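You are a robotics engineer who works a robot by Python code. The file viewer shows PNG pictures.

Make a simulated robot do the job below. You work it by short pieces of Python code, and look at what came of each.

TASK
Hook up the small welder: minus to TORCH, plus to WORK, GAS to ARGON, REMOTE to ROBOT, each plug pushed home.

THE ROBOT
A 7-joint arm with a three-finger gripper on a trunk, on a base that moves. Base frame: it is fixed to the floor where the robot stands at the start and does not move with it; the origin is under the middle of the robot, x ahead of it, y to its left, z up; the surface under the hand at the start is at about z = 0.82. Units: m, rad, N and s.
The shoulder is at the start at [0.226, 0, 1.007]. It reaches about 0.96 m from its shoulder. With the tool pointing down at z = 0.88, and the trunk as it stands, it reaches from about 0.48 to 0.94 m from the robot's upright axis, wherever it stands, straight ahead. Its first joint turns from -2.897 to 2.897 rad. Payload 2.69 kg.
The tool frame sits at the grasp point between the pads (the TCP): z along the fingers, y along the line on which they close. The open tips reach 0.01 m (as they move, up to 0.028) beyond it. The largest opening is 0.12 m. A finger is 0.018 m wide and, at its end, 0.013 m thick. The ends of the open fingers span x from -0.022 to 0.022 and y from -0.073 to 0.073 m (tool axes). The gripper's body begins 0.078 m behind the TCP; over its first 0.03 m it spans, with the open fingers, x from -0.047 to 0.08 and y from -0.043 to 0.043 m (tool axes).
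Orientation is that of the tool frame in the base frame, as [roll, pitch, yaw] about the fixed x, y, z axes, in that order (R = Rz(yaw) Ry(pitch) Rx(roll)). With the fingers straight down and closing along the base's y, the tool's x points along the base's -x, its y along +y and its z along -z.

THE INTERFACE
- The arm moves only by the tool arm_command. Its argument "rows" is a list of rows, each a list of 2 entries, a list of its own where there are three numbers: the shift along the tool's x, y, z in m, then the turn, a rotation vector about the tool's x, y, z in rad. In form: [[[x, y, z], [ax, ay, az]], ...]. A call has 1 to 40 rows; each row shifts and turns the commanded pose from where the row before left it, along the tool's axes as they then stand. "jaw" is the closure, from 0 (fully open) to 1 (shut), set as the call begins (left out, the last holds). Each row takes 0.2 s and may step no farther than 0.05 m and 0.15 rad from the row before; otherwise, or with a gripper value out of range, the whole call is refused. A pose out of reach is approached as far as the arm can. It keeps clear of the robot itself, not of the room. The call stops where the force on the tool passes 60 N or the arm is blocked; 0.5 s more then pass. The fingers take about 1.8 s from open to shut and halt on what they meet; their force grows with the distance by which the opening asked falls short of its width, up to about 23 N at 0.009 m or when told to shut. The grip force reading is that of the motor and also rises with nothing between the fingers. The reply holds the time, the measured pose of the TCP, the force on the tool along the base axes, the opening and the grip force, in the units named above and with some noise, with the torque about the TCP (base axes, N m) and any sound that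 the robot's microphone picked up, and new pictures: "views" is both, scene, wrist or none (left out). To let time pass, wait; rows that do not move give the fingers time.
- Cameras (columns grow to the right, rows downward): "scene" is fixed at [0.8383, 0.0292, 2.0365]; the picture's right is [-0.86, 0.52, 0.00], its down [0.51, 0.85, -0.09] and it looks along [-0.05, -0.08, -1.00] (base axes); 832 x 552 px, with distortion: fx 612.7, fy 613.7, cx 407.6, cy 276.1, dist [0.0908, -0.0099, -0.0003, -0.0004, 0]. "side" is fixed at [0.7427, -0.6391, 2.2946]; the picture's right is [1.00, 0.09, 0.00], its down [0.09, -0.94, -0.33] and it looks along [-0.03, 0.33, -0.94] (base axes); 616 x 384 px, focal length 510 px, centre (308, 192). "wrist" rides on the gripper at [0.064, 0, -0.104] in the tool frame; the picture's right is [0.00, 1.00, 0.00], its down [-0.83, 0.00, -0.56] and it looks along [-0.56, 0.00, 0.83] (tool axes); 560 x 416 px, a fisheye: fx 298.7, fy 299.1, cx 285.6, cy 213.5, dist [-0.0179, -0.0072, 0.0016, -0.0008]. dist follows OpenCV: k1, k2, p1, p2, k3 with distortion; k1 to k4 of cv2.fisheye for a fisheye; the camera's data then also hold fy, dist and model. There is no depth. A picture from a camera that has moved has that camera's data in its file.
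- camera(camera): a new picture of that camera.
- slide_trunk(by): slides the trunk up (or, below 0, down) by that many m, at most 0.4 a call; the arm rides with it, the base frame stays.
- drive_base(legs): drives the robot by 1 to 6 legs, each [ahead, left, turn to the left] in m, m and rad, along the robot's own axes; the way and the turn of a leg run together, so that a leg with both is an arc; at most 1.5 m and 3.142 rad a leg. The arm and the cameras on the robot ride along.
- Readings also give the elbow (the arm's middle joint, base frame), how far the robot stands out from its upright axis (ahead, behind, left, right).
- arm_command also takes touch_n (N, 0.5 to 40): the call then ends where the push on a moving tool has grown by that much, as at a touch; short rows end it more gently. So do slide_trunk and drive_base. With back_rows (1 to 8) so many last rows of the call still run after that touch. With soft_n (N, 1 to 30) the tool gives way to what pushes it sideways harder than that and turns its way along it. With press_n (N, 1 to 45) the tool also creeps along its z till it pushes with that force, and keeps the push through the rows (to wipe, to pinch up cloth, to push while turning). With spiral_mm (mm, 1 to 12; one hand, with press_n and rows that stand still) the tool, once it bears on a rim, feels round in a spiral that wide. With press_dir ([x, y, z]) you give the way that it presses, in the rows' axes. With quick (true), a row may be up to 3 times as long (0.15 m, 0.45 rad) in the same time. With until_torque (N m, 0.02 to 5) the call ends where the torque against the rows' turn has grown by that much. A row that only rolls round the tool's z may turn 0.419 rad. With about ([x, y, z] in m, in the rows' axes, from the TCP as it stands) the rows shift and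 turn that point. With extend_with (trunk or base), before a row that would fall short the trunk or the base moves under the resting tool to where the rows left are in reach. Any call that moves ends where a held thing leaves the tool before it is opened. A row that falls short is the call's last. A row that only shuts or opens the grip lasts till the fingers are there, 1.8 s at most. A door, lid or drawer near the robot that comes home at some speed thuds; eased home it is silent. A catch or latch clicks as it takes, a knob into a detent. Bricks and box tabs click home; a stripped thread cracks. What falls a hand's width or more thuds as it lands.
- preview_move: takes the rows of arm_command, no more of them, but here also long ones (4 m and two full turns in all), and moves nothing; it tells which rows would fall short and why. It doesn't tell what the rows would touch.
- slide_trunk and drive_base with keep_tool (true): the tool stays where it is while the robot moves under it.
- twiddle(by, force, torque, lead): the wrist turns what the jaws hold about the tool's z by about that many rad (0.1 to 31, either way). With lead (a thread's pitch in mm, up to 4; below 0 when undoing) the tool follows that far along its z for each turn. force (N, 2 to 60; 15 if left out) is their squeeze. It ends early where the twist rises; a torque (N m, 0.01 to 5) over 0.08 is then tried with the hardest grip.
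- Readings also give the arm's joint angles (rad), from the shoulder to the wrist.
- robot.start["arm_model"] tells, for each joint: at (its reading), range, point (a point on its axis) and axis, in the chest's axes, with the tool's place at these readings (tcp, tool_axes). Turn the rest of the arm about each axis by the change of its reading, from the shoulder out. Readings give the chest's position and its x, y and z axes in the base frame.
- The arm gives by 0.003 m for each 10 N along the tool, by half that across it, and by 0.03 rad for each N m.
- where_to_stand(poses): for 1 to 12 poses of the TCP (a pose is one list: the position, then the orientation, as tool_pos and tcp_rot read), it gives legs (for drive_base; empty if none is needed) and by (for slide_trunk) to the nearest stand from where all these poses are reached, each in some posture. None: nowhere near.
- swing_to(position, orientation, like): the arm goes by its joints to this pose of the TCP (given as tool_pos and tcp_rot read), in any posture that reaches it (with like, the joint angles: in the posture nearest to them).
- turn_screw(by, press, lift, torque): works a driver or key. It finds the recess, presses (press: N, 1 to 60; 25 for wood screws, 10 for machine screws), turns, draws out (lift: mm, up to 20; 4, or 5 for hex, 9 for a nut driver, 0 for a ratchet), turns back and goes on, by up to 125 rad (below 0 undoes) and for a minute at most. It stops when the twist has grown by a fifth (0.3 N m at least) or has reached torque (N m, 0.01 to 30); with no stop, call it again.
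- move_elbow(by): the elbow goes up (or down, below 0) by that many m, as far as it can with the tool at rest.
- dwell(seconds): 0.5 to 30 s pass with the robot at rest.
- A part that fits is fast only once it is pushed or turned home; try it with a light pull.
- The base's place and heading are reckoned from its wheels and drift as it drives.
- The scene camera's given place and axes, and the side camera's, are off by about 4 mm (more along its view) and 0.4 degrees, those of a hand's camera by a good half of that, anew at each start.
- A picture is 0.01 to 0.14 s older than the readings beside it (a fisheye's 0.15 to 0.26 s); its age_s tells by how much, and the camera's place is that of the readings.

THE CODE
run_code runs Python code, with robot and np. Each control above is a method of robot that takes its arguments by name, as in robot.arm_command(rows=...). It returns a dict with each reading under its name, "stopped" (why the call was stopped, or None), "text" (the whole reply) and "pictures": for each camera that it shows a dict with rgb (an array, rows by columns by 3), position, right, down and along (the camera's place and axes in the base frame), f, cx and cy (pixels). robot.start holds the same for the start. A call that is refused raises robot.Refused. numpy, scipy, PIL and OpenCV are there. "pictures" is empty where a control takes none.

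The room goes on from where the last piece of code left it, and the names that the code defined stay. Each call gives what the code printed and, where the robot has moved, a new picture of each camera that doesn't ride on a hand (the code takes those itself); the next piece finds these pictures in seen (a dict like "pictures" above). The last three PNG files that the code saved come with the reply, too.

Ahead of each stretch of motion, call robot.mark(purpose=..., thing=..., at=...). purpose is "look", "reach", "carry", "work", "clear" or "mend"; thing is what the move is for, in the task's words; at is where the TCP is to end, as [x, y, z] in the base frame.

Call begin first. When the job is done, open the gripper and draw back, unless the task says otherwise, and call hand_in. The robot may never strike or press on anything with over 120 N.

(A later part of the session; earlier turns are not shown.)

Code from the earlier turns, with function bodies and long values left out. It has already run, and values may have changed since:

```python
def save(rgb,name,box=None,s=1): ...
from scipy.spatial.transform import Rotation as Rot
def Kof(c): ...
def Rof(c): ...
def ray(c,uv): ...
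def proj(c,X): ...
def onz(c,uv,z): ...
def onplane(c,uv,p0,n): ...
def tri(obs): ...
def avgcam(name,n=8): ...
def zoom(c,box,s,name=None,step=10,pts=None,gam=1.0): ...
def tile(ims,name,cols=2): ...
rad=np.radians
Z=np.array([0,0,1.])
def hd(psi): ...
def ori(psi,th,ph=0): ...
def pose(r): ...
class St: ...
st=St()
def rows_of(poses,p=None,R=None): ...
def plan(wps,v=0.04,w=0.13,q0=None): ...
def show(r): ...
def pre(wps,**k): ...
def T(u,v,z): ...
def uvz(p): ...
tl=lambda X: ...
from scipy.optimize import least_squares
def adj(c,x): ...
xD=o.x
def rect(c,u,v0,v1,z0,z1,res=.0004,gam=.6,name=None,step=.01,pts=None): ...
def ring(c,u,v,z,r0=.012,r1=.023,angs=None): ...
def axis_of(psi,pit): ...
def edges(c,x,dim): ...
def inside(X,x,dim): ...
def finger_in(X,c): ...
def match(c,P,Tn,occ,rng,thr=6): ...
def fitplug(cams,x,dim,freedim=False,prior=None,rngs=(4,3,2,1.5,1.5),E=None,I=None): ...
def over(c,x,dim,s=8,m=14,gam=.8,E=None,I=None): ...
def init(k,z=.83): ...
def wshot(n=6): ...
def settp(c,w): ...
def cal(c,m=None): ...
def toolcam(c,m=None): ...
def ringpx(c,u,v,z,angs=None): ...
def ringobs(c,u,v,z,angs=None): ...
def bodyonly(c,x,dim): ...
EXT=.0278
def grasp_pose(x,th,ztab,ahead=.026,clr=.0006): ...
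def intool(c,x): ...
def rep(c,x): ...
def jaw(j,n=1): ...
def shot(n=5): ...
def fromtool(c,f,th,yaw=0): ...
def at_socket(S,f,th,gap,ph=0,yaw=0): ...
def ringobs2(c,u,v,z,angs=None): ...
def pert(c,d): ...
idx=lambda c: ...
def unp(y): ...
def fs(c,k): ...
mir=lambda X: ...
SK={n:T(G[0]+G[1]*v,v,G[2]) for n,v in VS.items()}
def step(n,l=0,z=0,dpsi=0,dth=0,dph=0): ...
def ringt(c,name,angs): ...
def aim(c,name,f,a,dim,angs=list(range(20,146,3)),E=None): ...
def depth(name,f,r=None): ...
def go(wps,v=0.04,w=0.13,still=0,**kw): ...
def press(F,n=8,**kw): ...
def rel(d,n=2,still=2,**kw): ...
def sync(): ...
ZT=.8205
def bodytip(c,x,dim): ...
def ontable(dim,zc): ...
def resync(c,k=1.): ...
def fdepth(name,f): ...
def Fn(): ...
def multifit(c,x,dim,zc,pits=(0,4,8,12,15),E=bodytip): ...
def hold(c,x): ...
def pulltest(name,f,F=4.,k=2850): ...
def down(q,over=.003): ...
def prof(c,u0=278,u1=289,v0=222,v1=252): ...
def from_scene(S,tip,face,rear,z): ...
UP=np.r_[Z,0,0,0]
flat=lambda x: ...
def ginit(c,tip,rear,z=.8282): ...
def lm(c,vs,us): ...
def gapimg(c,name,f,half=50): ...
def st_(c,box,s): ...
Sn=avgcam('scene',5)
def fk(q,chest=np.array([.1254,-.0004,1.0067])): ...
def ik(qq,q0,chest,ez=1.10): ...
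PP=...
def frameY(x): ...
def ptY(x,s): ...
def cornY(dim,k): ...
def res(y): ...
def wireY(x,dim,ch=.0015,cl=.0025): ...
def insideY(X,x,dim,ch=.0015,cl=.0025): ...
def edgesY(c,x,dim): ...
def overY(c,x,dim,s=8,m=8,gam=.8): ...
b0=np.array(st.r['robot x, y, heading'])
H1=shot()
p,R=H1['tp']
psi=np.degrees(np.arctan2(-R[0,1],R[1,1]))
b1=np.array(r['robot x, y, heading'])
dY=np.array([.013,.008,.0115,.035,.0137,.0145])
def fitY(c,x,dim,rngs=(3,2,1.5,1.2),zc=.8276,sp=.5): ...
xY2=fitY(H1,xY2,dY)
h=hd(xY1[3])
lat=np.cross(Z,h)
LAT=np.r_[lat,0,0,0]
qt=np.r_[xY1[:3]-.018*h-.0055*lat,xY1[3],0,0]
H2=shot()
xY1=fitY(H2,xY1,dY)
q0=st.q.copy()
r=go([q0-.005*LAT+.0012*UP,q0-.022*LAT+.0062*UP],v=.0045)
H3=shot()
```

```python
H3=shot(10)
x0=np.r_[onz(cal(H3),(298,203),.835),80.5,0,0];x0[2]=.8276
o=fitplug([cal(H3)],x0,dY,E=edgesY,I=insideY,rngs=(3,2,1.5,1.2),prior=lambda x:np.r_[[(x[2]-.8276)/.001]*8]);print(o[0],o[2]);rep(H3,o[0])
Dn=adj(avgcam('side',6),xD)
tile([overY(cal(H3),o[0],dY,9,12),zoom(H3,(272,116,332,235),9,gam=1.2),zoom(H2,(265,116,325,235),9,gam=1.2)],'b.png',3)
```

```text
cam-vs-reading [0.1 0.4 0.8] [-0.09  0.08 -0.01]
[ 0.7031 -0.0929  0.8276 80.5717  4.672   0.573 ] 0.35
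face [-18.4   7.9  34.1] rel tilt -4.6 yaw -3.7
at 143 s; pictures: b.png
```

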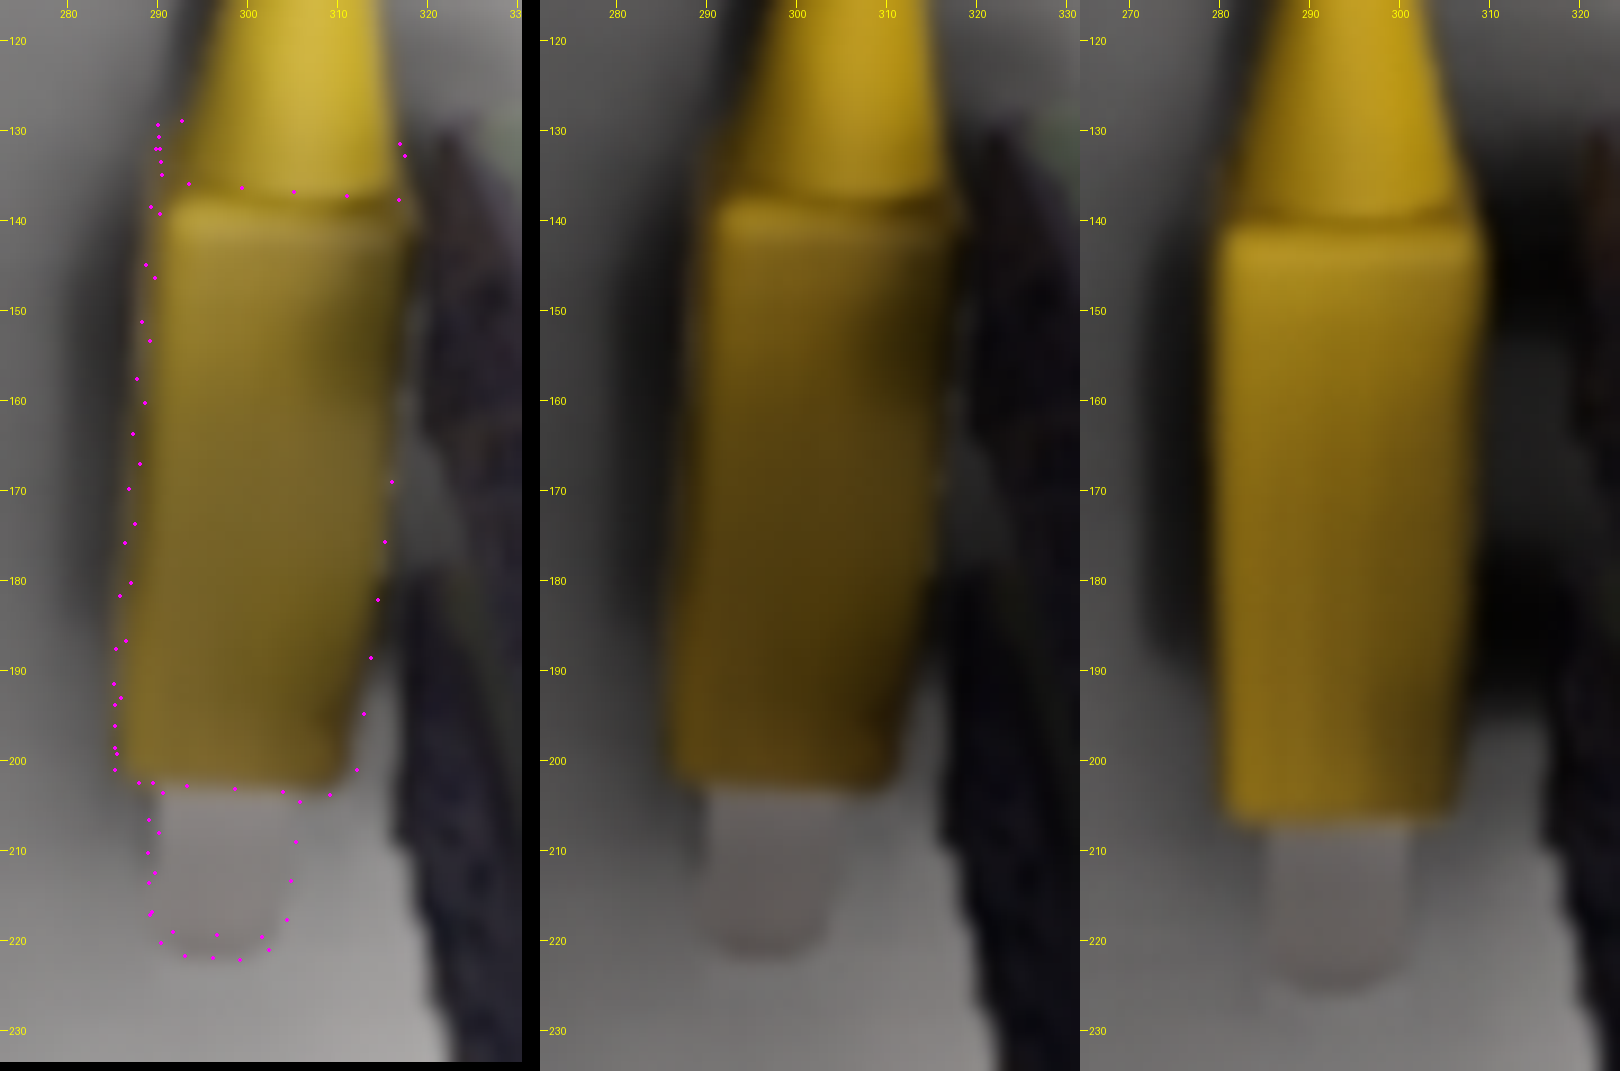

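```python
def cable_line(c,u0,u1,vs,z=.825):
    a=np.asarray(c['rgb']);P=[]
    for v in vs:
        g=np.maximum((a[v,u0:u1,0]+a[v,u0:u1,1])/2-a[v,u0:u1,2],0);m=g>.3*g.max();u=np.arange(u0,u1)[m];P.append(onz(cal(c),(u.mean(),v),z));print(v,u.mean(),len(u),P[-1])
    return np.array(P)
P=cable_line(H3,280,335,range(2,105,14));P2=cable_line(H3,370,450,range(2,105,34))
xY1=np.r_[onz(cal(H3),(298.5,203.5),.8349),80.6,0,0];xY1[2]=.8276
h=hd(xY1[3]);s=-(P-xY1[:3])@h;print(s)
Cc=np.array([np.interp(.083,s[::-1],P[::-1,j]) for j in range(3)]);d=P[4]-P[0];psi=np.degrees(np.arctan2(d[1],d[0]));print(Cc,psi)
print('black',[onz(Sn,uv,.84) for uv in((415,175),(400,185),(380,195))])
lat=np.cross(Z,hd(psi));LAT=np.r_[lat,0,0,0]
resync(H3,1.)
qr=np.r_[Cc+.0168*lat,psi,0,0];qr[2]=ZT+EXT+.0047
robot.mark(purpose='reach',thing='yellow cable just behind its plug',at=qr[:3].tolist())
r=go([st.q+.003*LAT+.006*UP-np.r_[.008*h,0,0,0],qr+.012*UP+np.r_[.006*h,0,0,0],qr+.0045*UP],v=.016,jaw=.85,still=1)
H4=shot();zoom(H4,(170,40,400,330),4.4,'b.png',gam=.75)
```

```text
2 303.5 12 [ 0.6927 -0.1913  0.825 ]
16 303.5 12 [ 0.6933 -0.1844  0.825 ]
30 304.0 11 [ 0.6937 -0.1777  0.825 ]
44 304.5 12 [ 0.694 -0.171  0.825]
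58 304.5 12 [ 0.6945 -0.1644  0.825 ]
72 305.5 12 [ 0.6946 -0.1576  0.825 ]
86 305.5 12 [ 0.6951 -0.1509  0.825 ]
100 305.5 12 [ 0.6956 -0.1441  0.825 ]
2 416.0 11 [ 0.6395 -0.1933  0.825 ]
36 415.0 11 [ 0.6408 -0.1756  0.825 ]
70 415.0 11 [ 0.6409 -0.1582  0.825 ]
104 414.5 10 [ 0.6406 -0.1406  0.825 ]
[0.0983 0.0915 0.0848 0.0781 0.0714 0.0648 0.0581 0.0513]
[ 0.6938 -0.1759  0.825 ] 86.15971715590179
black [array([ 0.6675, -0.2261,  0.84  ]), array([ 0.7034, -0.2242,  0.84  ]), array([ 0.7476, -0.2274,  0.84  ])]
t 145.0 stop None pos [ 0.6777 -0.1746  0.8602] F [-0.9, 0.2, 0.5] M [-0.01, 0.02, -0.01] w 0.0178 g 0.1 
   q [1.068, 1.667, -1.393, 2.066, 1.74, -1.684, -0.485] elb [0.4596, -0.4591, 1.049]
   err mm [0.7 0.2 2.7] deg [-0.23 -0.02 -0.24]
   cam-vs-reading [ 0.2  0.1 -0.8] [ 0.07  0.1  -0.08]
at 145 s; pictures: scene, side, b.png
```

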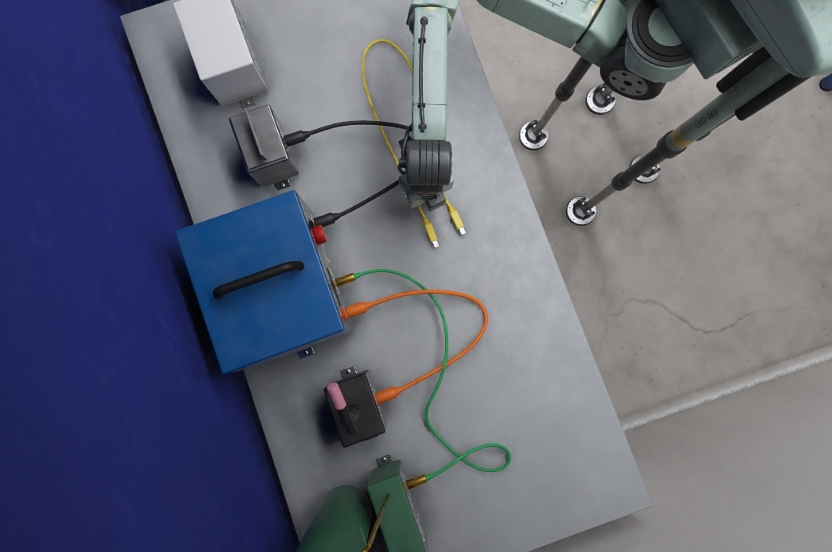

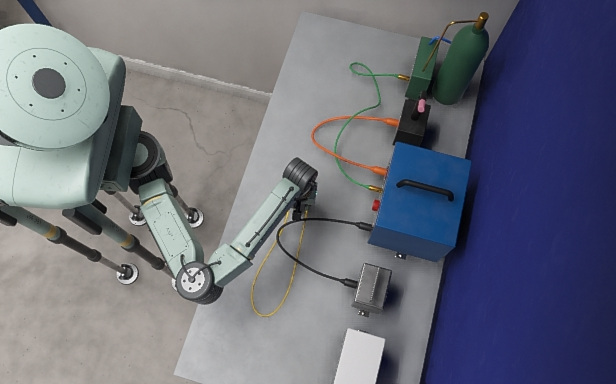

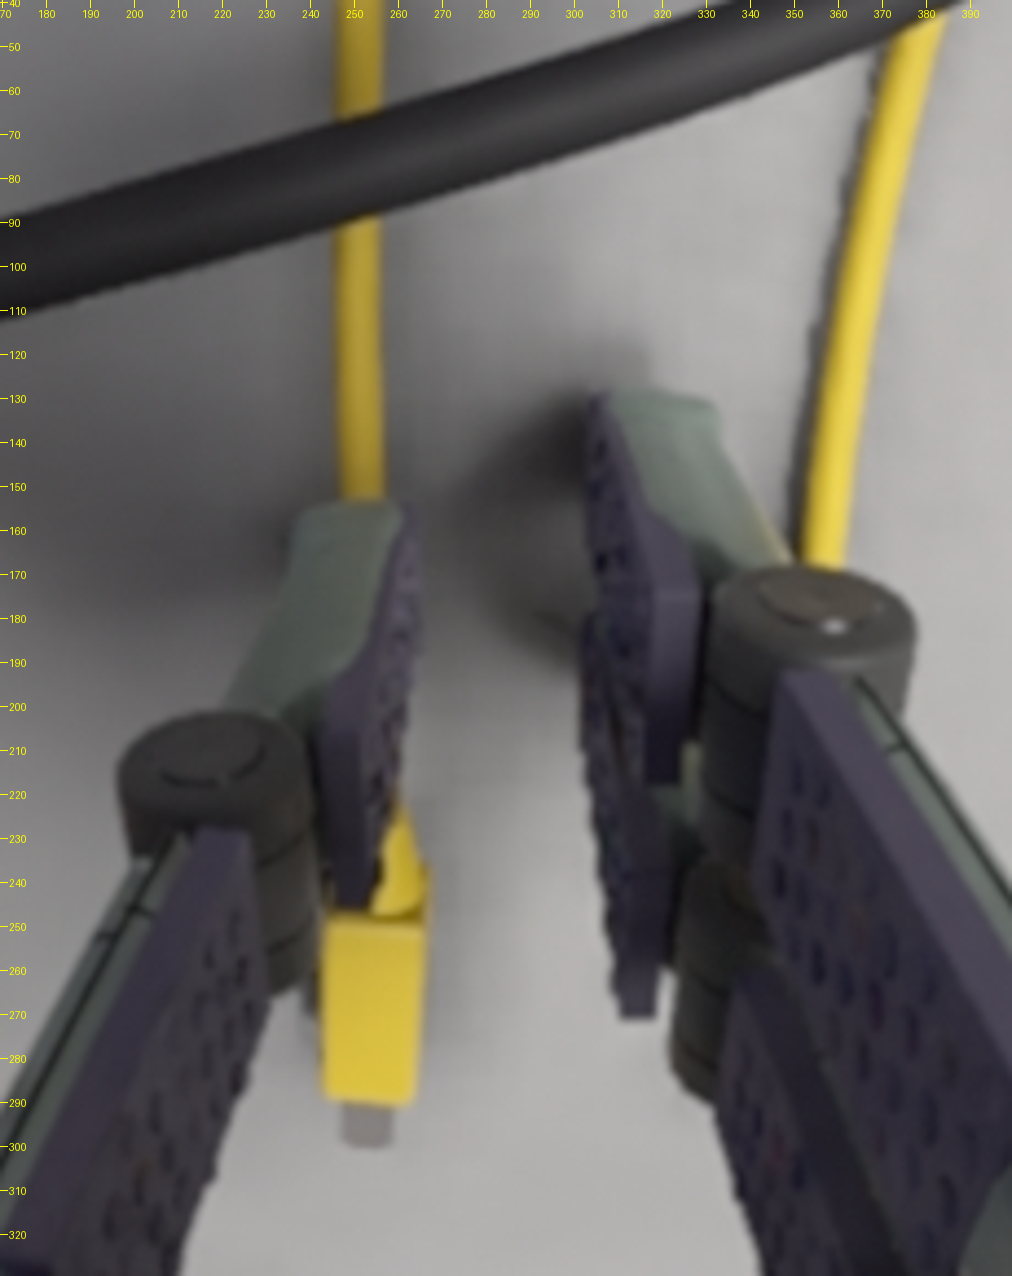

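```python
resync(H4,.8)
robot.mark(purpose='work',thing='yellow cable, rolled a quarter turn to match REMOTE',at=(qr-.008*LAT)[:3].tolist())
q=st.q+.0008*LAT;q[2]=qr[2]+.002;q2=q.copy();q2[2]=qr[2]-.0035
r=go([q,q2],v=.002,touch_n=3)
def wipe(d,n,F=5):
    rows=[[[0,0,0],[0,0,0]]]*2+[[(st.R.T@d/n).tolist(),[0,0,0]]]*n+[[[0,0,0],[0,0,0]]]
    r=robot.arm_command(rows=rows,press_n=F);st.r=r;st.q[:3]+=d;st.p=st.q[:3].copy();show(r);return r
if r['stopped']: r=wipe(-.008*lat,5)
H5=shot();zoom(H5,(170,40,400,330),4.4,'b.png',gam=.75)
Sn=avgcam('scene',5);zoom(Sn,(405,195,480,260),10,'a.png')
```

```text
t 146.8 stop stopped in row 6: the force on the tool changed by as much as was asked; the commanded pose now lies on the row's line, as far along as the tool got pos [ 0.6769 -0.1747  0.8523] F [0.5, 0.4, -0.2] M [0.0, -0.03, -0.03] w 0.0178 g 0.1 
   q [1.07, 1.656, -1.403, 2.072, 1.724, -1.679, -0.482] elb [0.462, -0.4608, 1.0431]
   err mm [ 0.1 -0.2 -0. ] deg [-0.23 -0.02 -0.24]
t 148.6 stop None pos [ 0.6849 -0.1762  0.851 ] F [-0.4, -0.2, 3.8] M [0.0, -0.04, 0.01] w 0.0184 g 0.2 
   q [1.056, 1.651, -1.408, 2.044, 1.721, -1.681, -0.496] elb [0.4648, -0.4575, 1.0425]
   cam-vs-reading [0.  0.7 0.6] [-0.14  0.02 -0.17]
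at 149 s; pictures: scene, side, b.png, a.png
```

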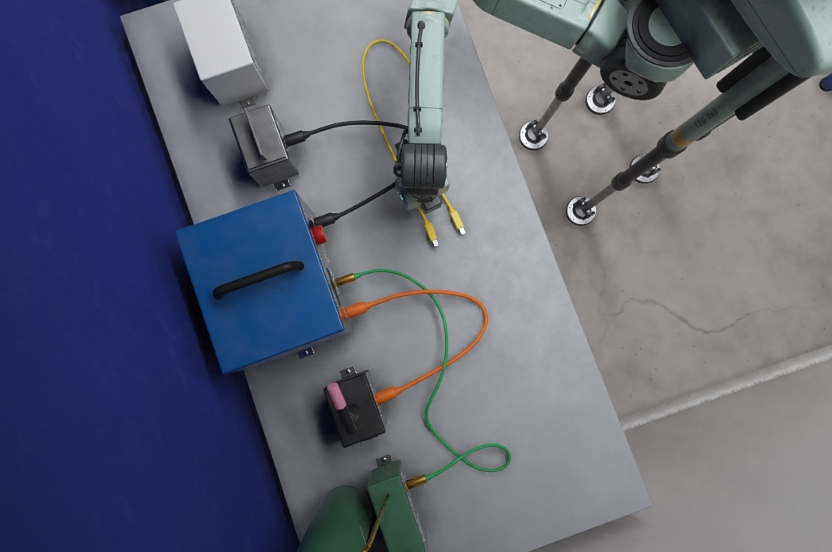

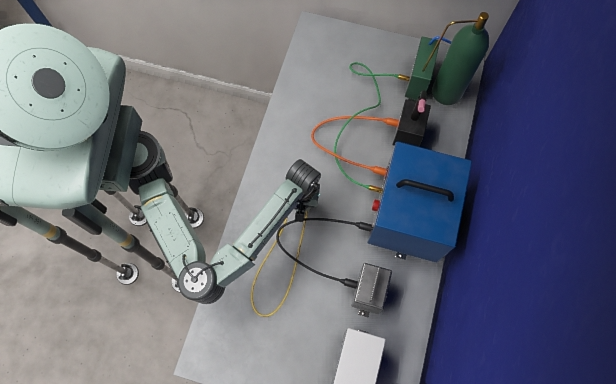

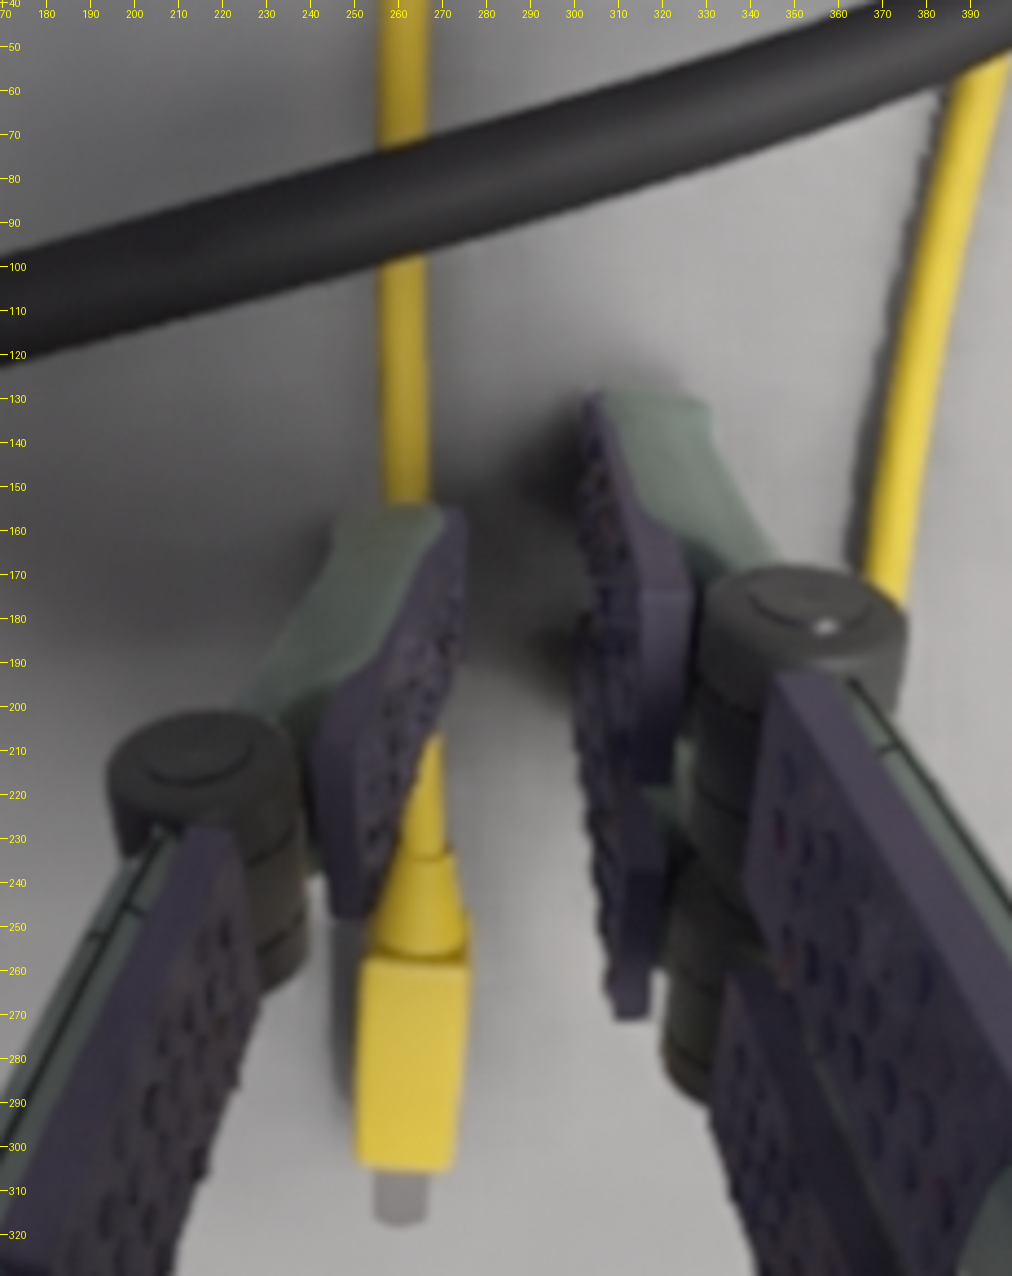

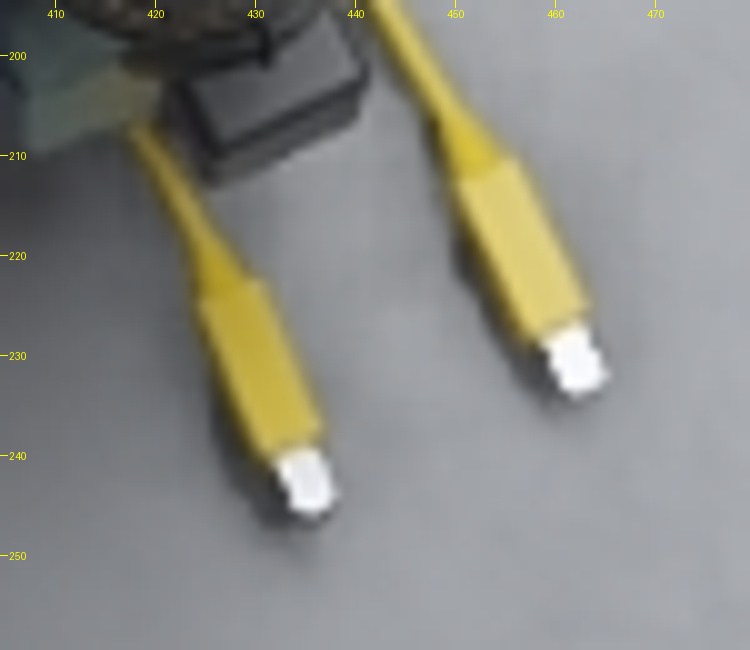

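```python
def wipe(d,n,F=4,pre_=0):
    rows=[[[0,0,0],[0,0,0]]]*pre_+[[(st.R.T@d/n).tolist(),[0,0,0]]]*n+[[[0,0,0],[0,0,0]]]
    r=robot.arm_command(rows=rows,press_n=F);st.r=r;st.q[:3]+=d;st.p=st.q[:3].copy();show(r);return r
robot.mark(purpose='work',thing='yellow cable, rolled a quarter turn to match REMOTE',at=(st.q+.015*LAT)[:3].tolist())
r=wipe(.015*lat,7)
H6=shot();zoom(H6,(170,40,400,330),4.4,'b.png',gam=.75)
Sn=avgcam('scene',5);zoom(Sn,(405,195,480,260),10,'a.png')
```

```text
t 150.5 stop None pos [ 0.6697 -0.1751  0.8528] F [1.1, 0.0, 2.7] M [0.05, -0.06, 0.01] w 0.0181 g 0.4 
   q [1.079, 1.648, -1.396, 2.093, 1.726, -1.684, -0.469] elb [0.4579, -0.464, 1.0422]
   cam-vs-reading [-0.3  0.1  0.2] [-0.13  0.15  0.04]
at 150 s; pictures: scene, side, b.png, a.png
```

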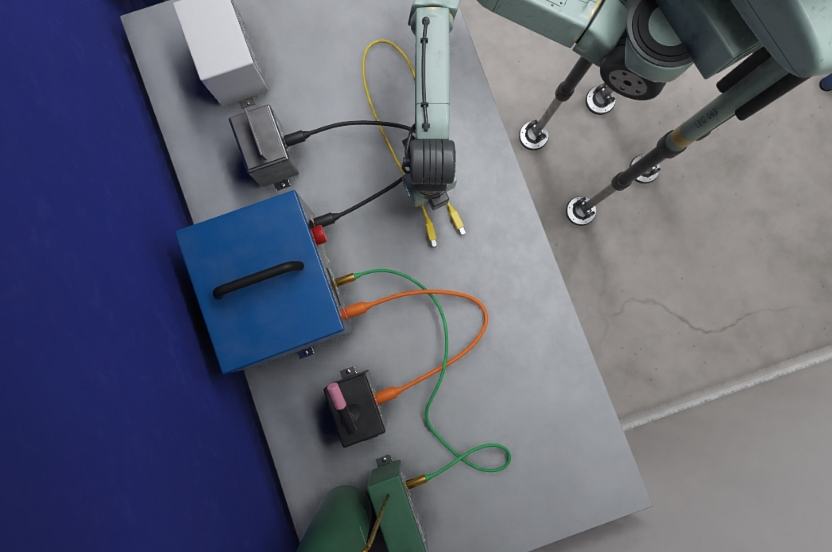

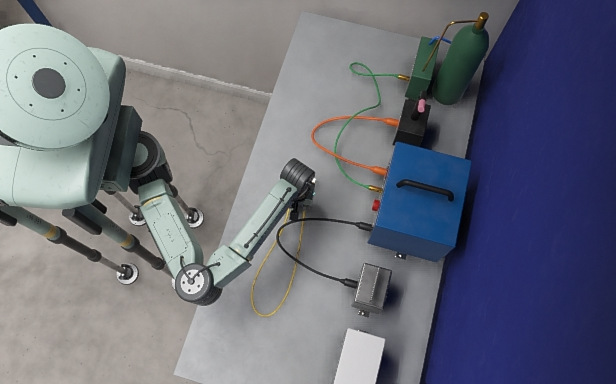

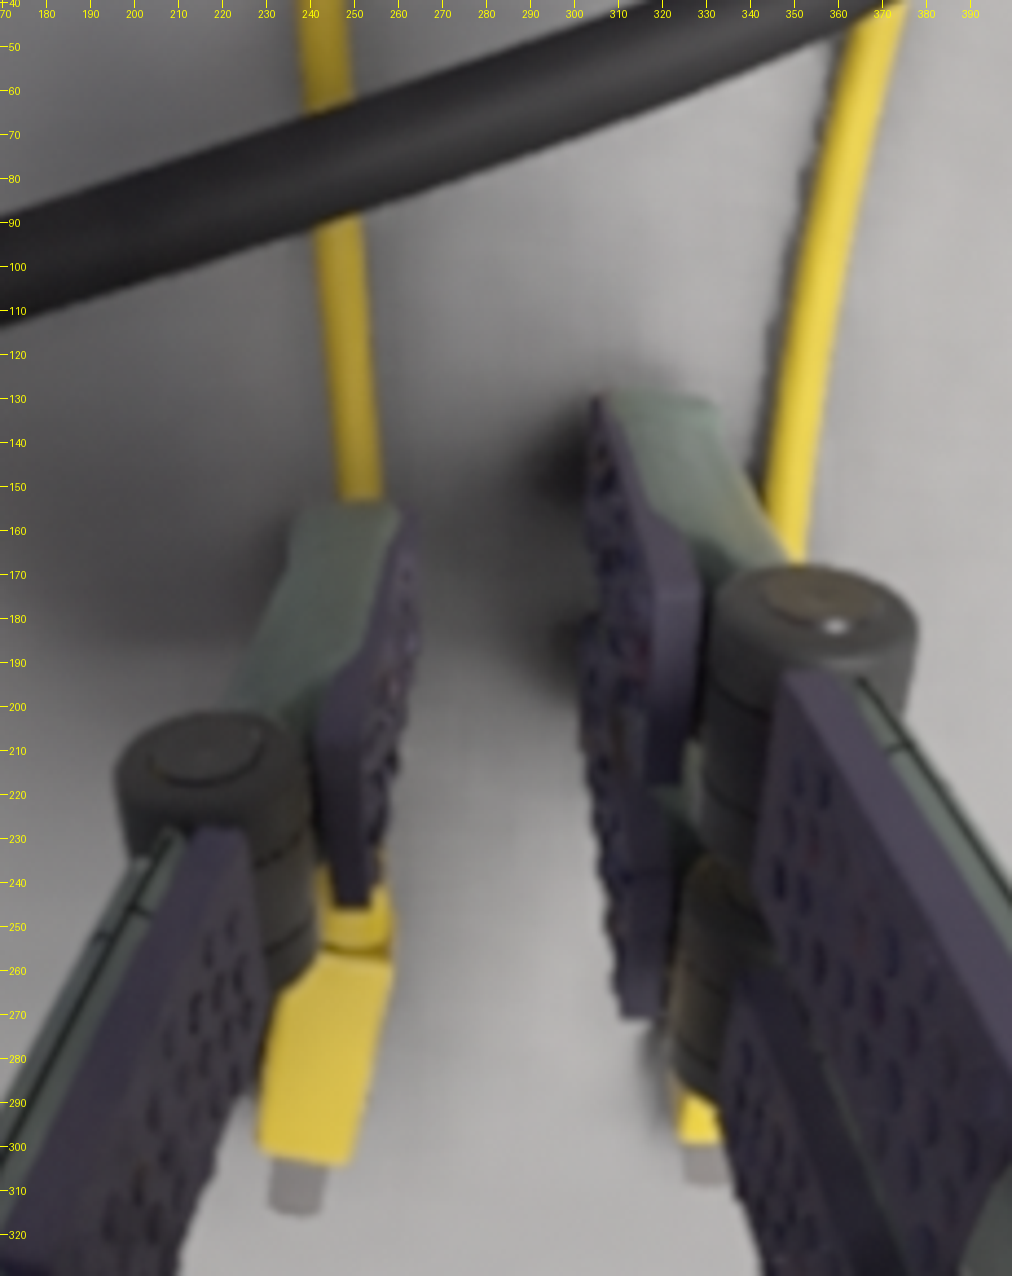

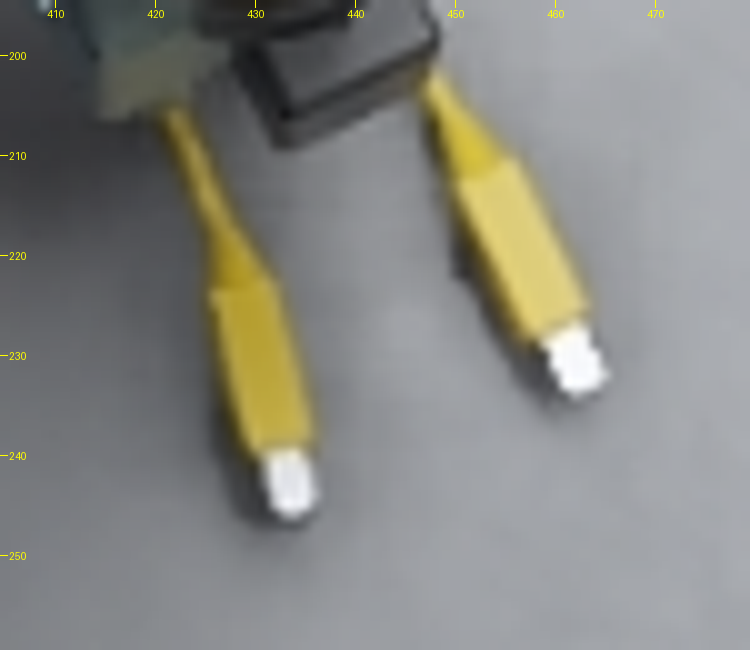

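```python
p,R=H6['tp'];st.q[:3]=p-np.array([0,0,.0009]);st.p=st.q[:3].copy()
q=st.q-.0155*LAT+.009*UP;q[3]=84;q[5]=6
robot.mark(purpose='mend',thing='yellow cable, pinched to roll its plug',at=(q[:3]-[0,0,.012]).tolist())
r=go([st.q+.006*UP-.001*LAT,q],v=.007,still=1)
H7=shot();zoom(H7,(170,40,400,330),4.4,'b.png',gam=.75)
print('green',[onz(Sn,uv,.84) for uv in((380,269),(400,272),(420,283),(435,296))])
def ori2(psi,pit,ph): return Rot.from_rotvec(np.cross(Z,hd(psi))*rad(pit)).as_matrix()@ori(psi,0,ph)   # pit>0: nose down
GP=np.array([0,0,.025])
def pose2(g): R=ori2(*g[3:]);return np.array(g[:3])-R@GP,R
def ik2(pR,q0,ez=1.06):
    def res(q):
        p,R,pts=fk(q,np.array(st.r['chest position']));return np.r_[p-pR[0],.3*Rot.from_matrix(R@pR[1].T).as_rotvec(),.1*(pts[3,2]-ez),1e-4*(q-q0)]
    return least_squares(res,q0).x
for g_ in([.71,-.18,.843,60,8,-66],[.72,-.185,.843,66,8,-66],[.72,-.185,.843,58,8,-68],[.70,-.18,.843,80,8,-66]):
    print(g_,ik2(pose2(g_),np.array(st.r['joint angles']),1.0))
```

```text
t 151.7 stop None pos [ 0.6867 -0.1757  0.8609] F [0.4, 0.2, -0.3] M [-0.01, -0.01, -0.01] w 0.0181 g 0.0 
   q [1.016, 1.651, -1.4, 1.953, 1.81, -1.749, -0.494] elb [0.4763, -0.4503, 1.0444]
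   err mm [ 1.7  0.4 -0.1] deg [ 0.2   0.26 -0.26]
   cam-vs-reading [-1.5 -0.3 -1.5] [ 0.03  0.16 -0.12]
green [array([ 0.823 , -0.1012,  0.84  ]), array([ 0.7924, -0.076 ,  0.84  ]), array([ 0.7699, -0.0372,  0.84  ]), array([ 0.758 , -0.0004,  0.84  ])]
[0.71, -0.18, 0.843, 60, 8, -66] [ 0.8352  1.5693 -1.795   2.5291  0.4201 -2.1509  0.3183]
[0.72, -0.185, 0.843, 66, 8, -66] [ 0.9397  1.5702 -1.8041  2.5651  0.3346 -2.007   0.2117]
[0.72, -0.185, 0.843, 58, 8, -68] [ 0.8204  1.5714 -1.8175  2.4905  0.3875 -2.1609  0.3275]
[0.7, -0.18, 0.843, 80, 8, -66] [ 1.168   1.5749 -1.8539  2.7129  0.1872 -1.7263  0.0502]
at 152 s; pictures: scene, side, b.png
```

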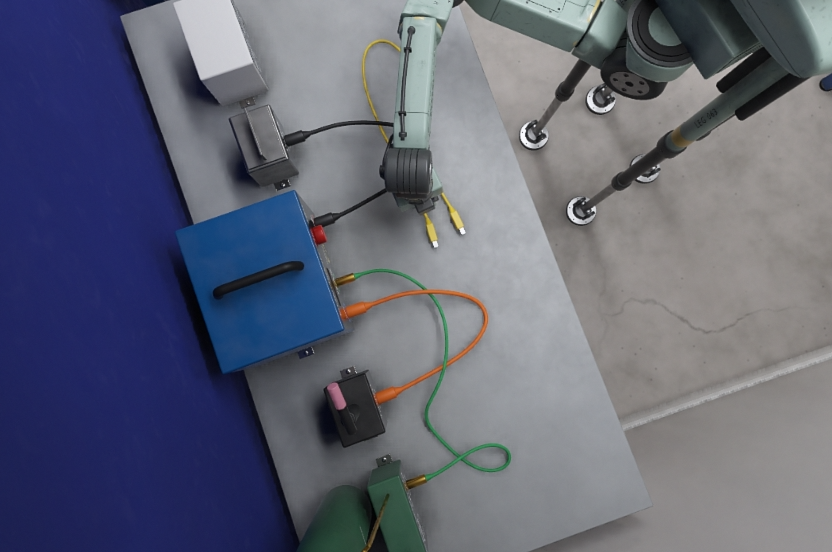

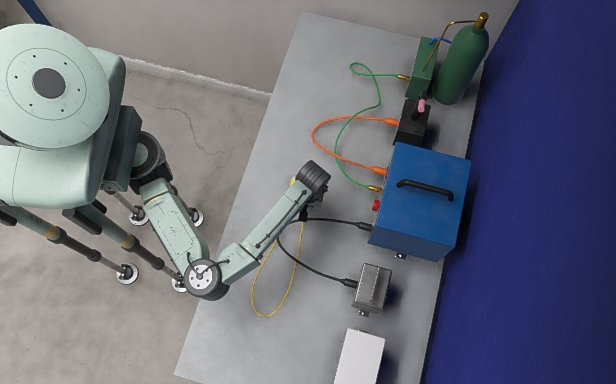

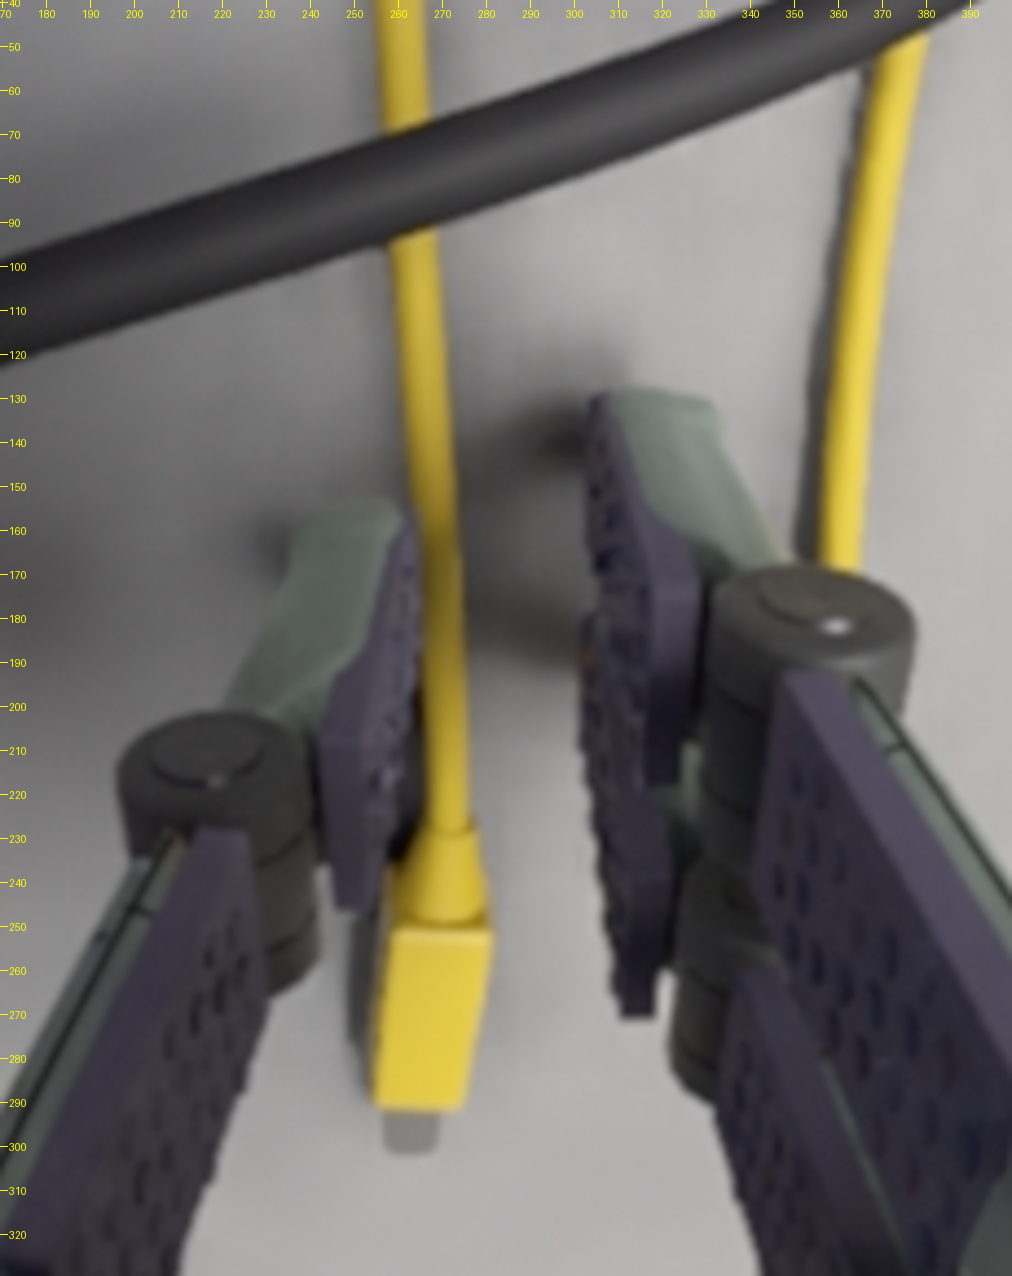

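```python
def ik3(pR,q0,d,ez=1.04):
    ch=np.array(st.r['chest position'])+[d[0],d[1],0]
    def res(q):
        p,R,pts=fk(q,ch);return np.r_[p-pR[0],.3*Rot.from_matrix(R@pR[1].T).as_rotvec(),.1*(pts[3,2]-ez),1e-4*(q-q0)]
    return least_squares(res,q0).x.round(2)
qn=np.array(st.r['joint angles'])
for d in((-.07,0),(-.07,-.04),(-.09,-.05)):
    print(d)
    for g_ in([.705,-.178,.843,80,8,-68],[.66,-.178,.843,84,8,-68],[.62,-.178,.843,90,8,-68],[.62,-.178,.843,120,8,-68]): print('  roll',g_,ik3(pose2(g_),qn,d,1.0))
    for k in('rem','rob'): print('  ',k,ik3((PP[k][:3],ori(*PP[k][3:])),qn,d,1.08))
```

```text
(-0.07, 0)
  roll [0.705, -0.178, 0.843, 80, 8, -68] [ 1.1   1.57 -1.82  2.5   0.19 -1.59  0.02]
  roll [0.66, -0.178, 0.843, 84, 8, -68] [ 1.21  1.58 -1.87  2.65  0.12 -1.56 -0.  ]
  roll [0.62, -0.178, 0.843, 90, 8, -68] [ 1.38  1.58 -1.93  2.77  0.04 -1.42 -0.06]
  roll [0.62, -0.178, 0.843, 120, 8, -68] [ 1.82  1.57 -1.85  2.61  0.42 -0.4  -0.72]
   rem [ 0.59  1.77 -1.55  1.16  1.59 -1.5   0.76]
   rob [ 1.03  1.78 -1.63  0.83  1.76 -1.44 -0.01]
(-0.07, -0.04)
  roll [0.705, -0.178, 0.843, 80, 8, -68] [ 0.96  1.57 -1.82  2.48  0.21 -1.7   0.06]
  roll [0.66, -0.178, 0.843, 84, 8, -68] [ 1.04  1.58 -1.86  2.63  0.16 -1.7   0.06]
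  roll [0.62, -0.178, 0.843, 90, 8, -68] [ 1.17  1.58 -1.92  2.76  0.07 -1.61  0.01]
  roll [0.62, -0.178, 0.843, 120, 8, -68] [ 1.69  1.58 -1.87  2.65  0.24 -0.55 -0.52]
   rem [ 0.52  1.77 -1.55  1.15  1.58 -1.51  0.82]
   rob [ 1.06  1.77 -1.59  1.    1.72 -1.44  0.13]
(-0.09, -0.05)
  roll [0.705, -0.178, 0.843, 80, 8, -68] [ 0.91  1.57 -1.8   2.41  0.23 -1.68  0.06]
  roll [0.66, -0.178, 0.843, 84, 8, -68] [ 0.99  1.57 -1.84  2.56  0.18 -1.68  0.05]
  roll [0.62, -0.178, 0.843, 90, 8, -68] [ 1.11  1.58 -1.89  2.7   0.1  -1.6   0.01]
  roll [0.62, -0.178, 0.843, 120, 8, -68] [ 1.6   1.57 -1.85  2.61  0.23 -0.59 -0.48]
   rem [ 0.44  1.77 -1.58  1.02  1.59 -1.5   0.77]
   rob [ 0.99  1.77 -1.61  0.91  1.73 -1.44  0.12]
at 152 s; pictures: none, as the robot has not moved
```

```python
r=robot.drive_base(legs=[[-.08,-.045,0]],keep_tool=True);st.r=r;show(r);print(r['robot x, y, heading'],r['chest position'],r['tcp_rot'])
H8=shot();print(np.degrees(Rot.from_matrix(H8['tp'][1]@st.R.T).as_rotvec()),H8['tp'][0]-st.p)
P=cable_line(H8,245,300,(110,130,150,170,190,210,222),.8255)
zoom(H8,(170,40,400,330),4,'b.png',gam=.75)
```

```text
t 154.0 stop None pos [ 0.6861 -0.1748  0.861 ] F [-0.2, -0.2, 0.0] M [0.03, -0.04, 0.01] w 0.0181 g 0.1 
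   q [0.775, 1.667, -1.442, 1.648, 1.772, -1.749, -0.564] elb [0.4589, -0.4333, 1.0476]
[-0.0504, -0.2028, 0.001] [0.078, -0.2072, 1.0077] [3.033, 0.003, -1.679]
   cam-vs-reading [ 0.5 -0.  -0.5] [-0.    0.14 -0.07]
[ 0.1929  0.272  -0.2359] [ 0.0013  0.0013 -0.0003]
110 267.0 11 [ 0.6871 -0.2037  0.8255]
130 268.0 11 [ 0.6879 -0.1937  0.8255]
150 270.0 11 [ 0.6882 -0.1832  0.8255]
170 271.5 10 [ 0.6889 -0.1721  0.8255]
190 272.5 10 [ 0.6898 -0.1604  0.8255]
210 273.0 9 [ 0.6911 -0.1478  0.8255]
222 273.0 11 [ 0.6921 -0.1397  0.8255]
at 154 s; pictures: scene, side, b.png
```

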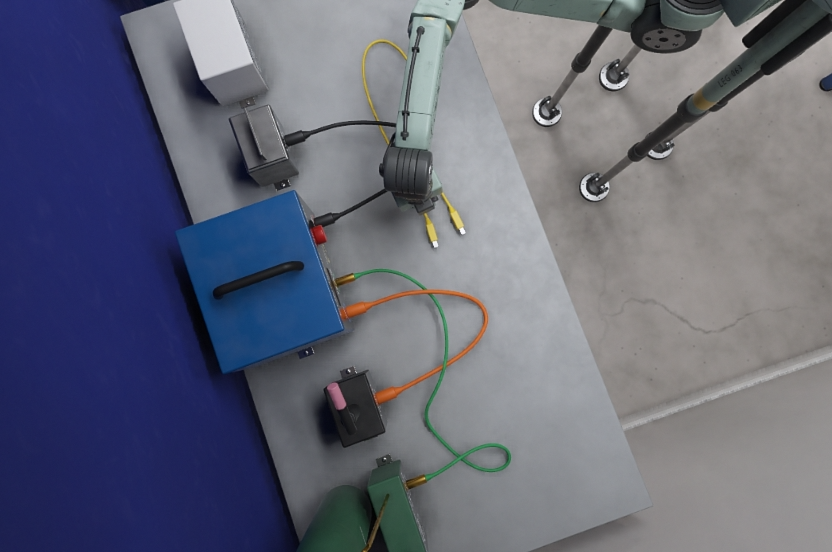

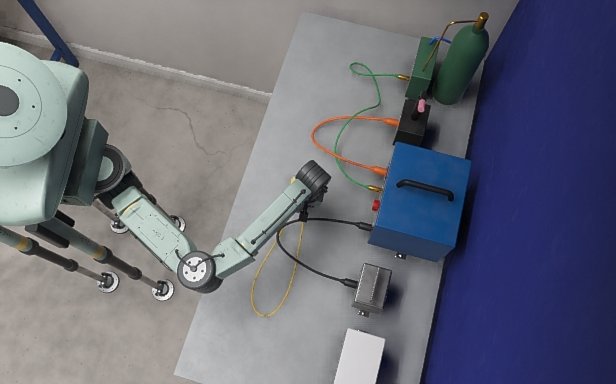

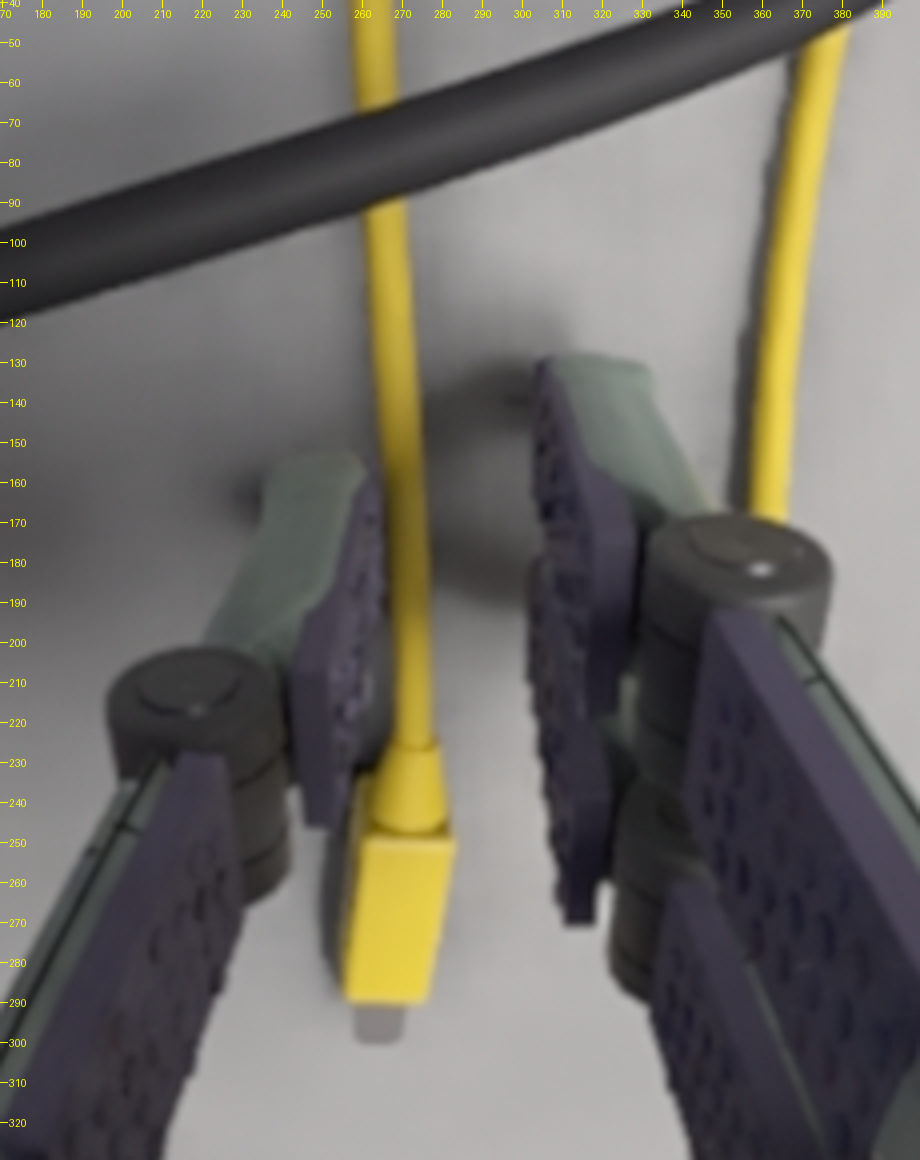

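```python
resync(H8,1.)
g0=np.array([.6891,-.1675,ZT+.003,85.5,0,2]);p,R=pose2(g0);q=np.r_[p,85.5,0,2]
robot.mark(purpose='mend',thing='yellow cable, pinched to roll its plug',at=q[:3].tolist())
r=go([q+.009*UP,q+.003*UP],v=.005,jaw=.888)
r=go([q-.003*UP],v=.0016,touch_n=2.5)
H9=shot()
jaw(1);H10=shot()
tile([zoom(H9,(220,80,360,330),4,gam=.75),zoom(H10,(220,80,360,330),4,gam=.75)],'b.png')
```

```text
t 155.2 stop None pos [ 0.6899 -0.1687  0.8517] F [0.9, 0.2, -0.2] M [0.0, 0.0, -0.01] w 0.0139 g 0.0 
   q [0.782, 1.656, -1.447, 1.702, 1.707, -1.7, -0.552] elb [0.4568, -0.434, 1.0452]
   err mm [-0.1 -1.1  0.2] deg [ 0.07  0.15 -0.44]
t 156.8 stop stopped in row 5: the force on the tool changed by as much as was asked; the commanded pose now lies on the row's line, as far along as the tool got pos [ 0.6894 -0.1668  0.8477] F [-0.5, 0.8, 0.9] M [0.04, 0.01, 0.01] w 0.0135 g 0.1 
   q [0.782, 1.651, -1.452, 1.705, 1.702, -1.696, -0.548] elb [0.4574, -0.4325, 1.0409]
   err mm [-0.6  0.8  0. ] deg [ 0.07  0.15 -0.44]
   cam-vs-reading [0.5 0.6 1.1] [0.09 0.1  0.06]
t 157.5 stop None pos [ 0.6897 -0.1685  0.8489] F [-0.4, -0.4, 0.0] M [0.0, 0.02, 0.0] w 0.004 g 23.0 
   q [0.785, 1.651, -1.45, 1.707, 1.702, -1.696, -0.548] elb [0.4568, -0.4355, 1.0418]
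   cam-vs-reading [-0.7  0.3 -0.1] [-0.04  0.11  0.02]
at 158 s; pictures: scene, side, b.png
```

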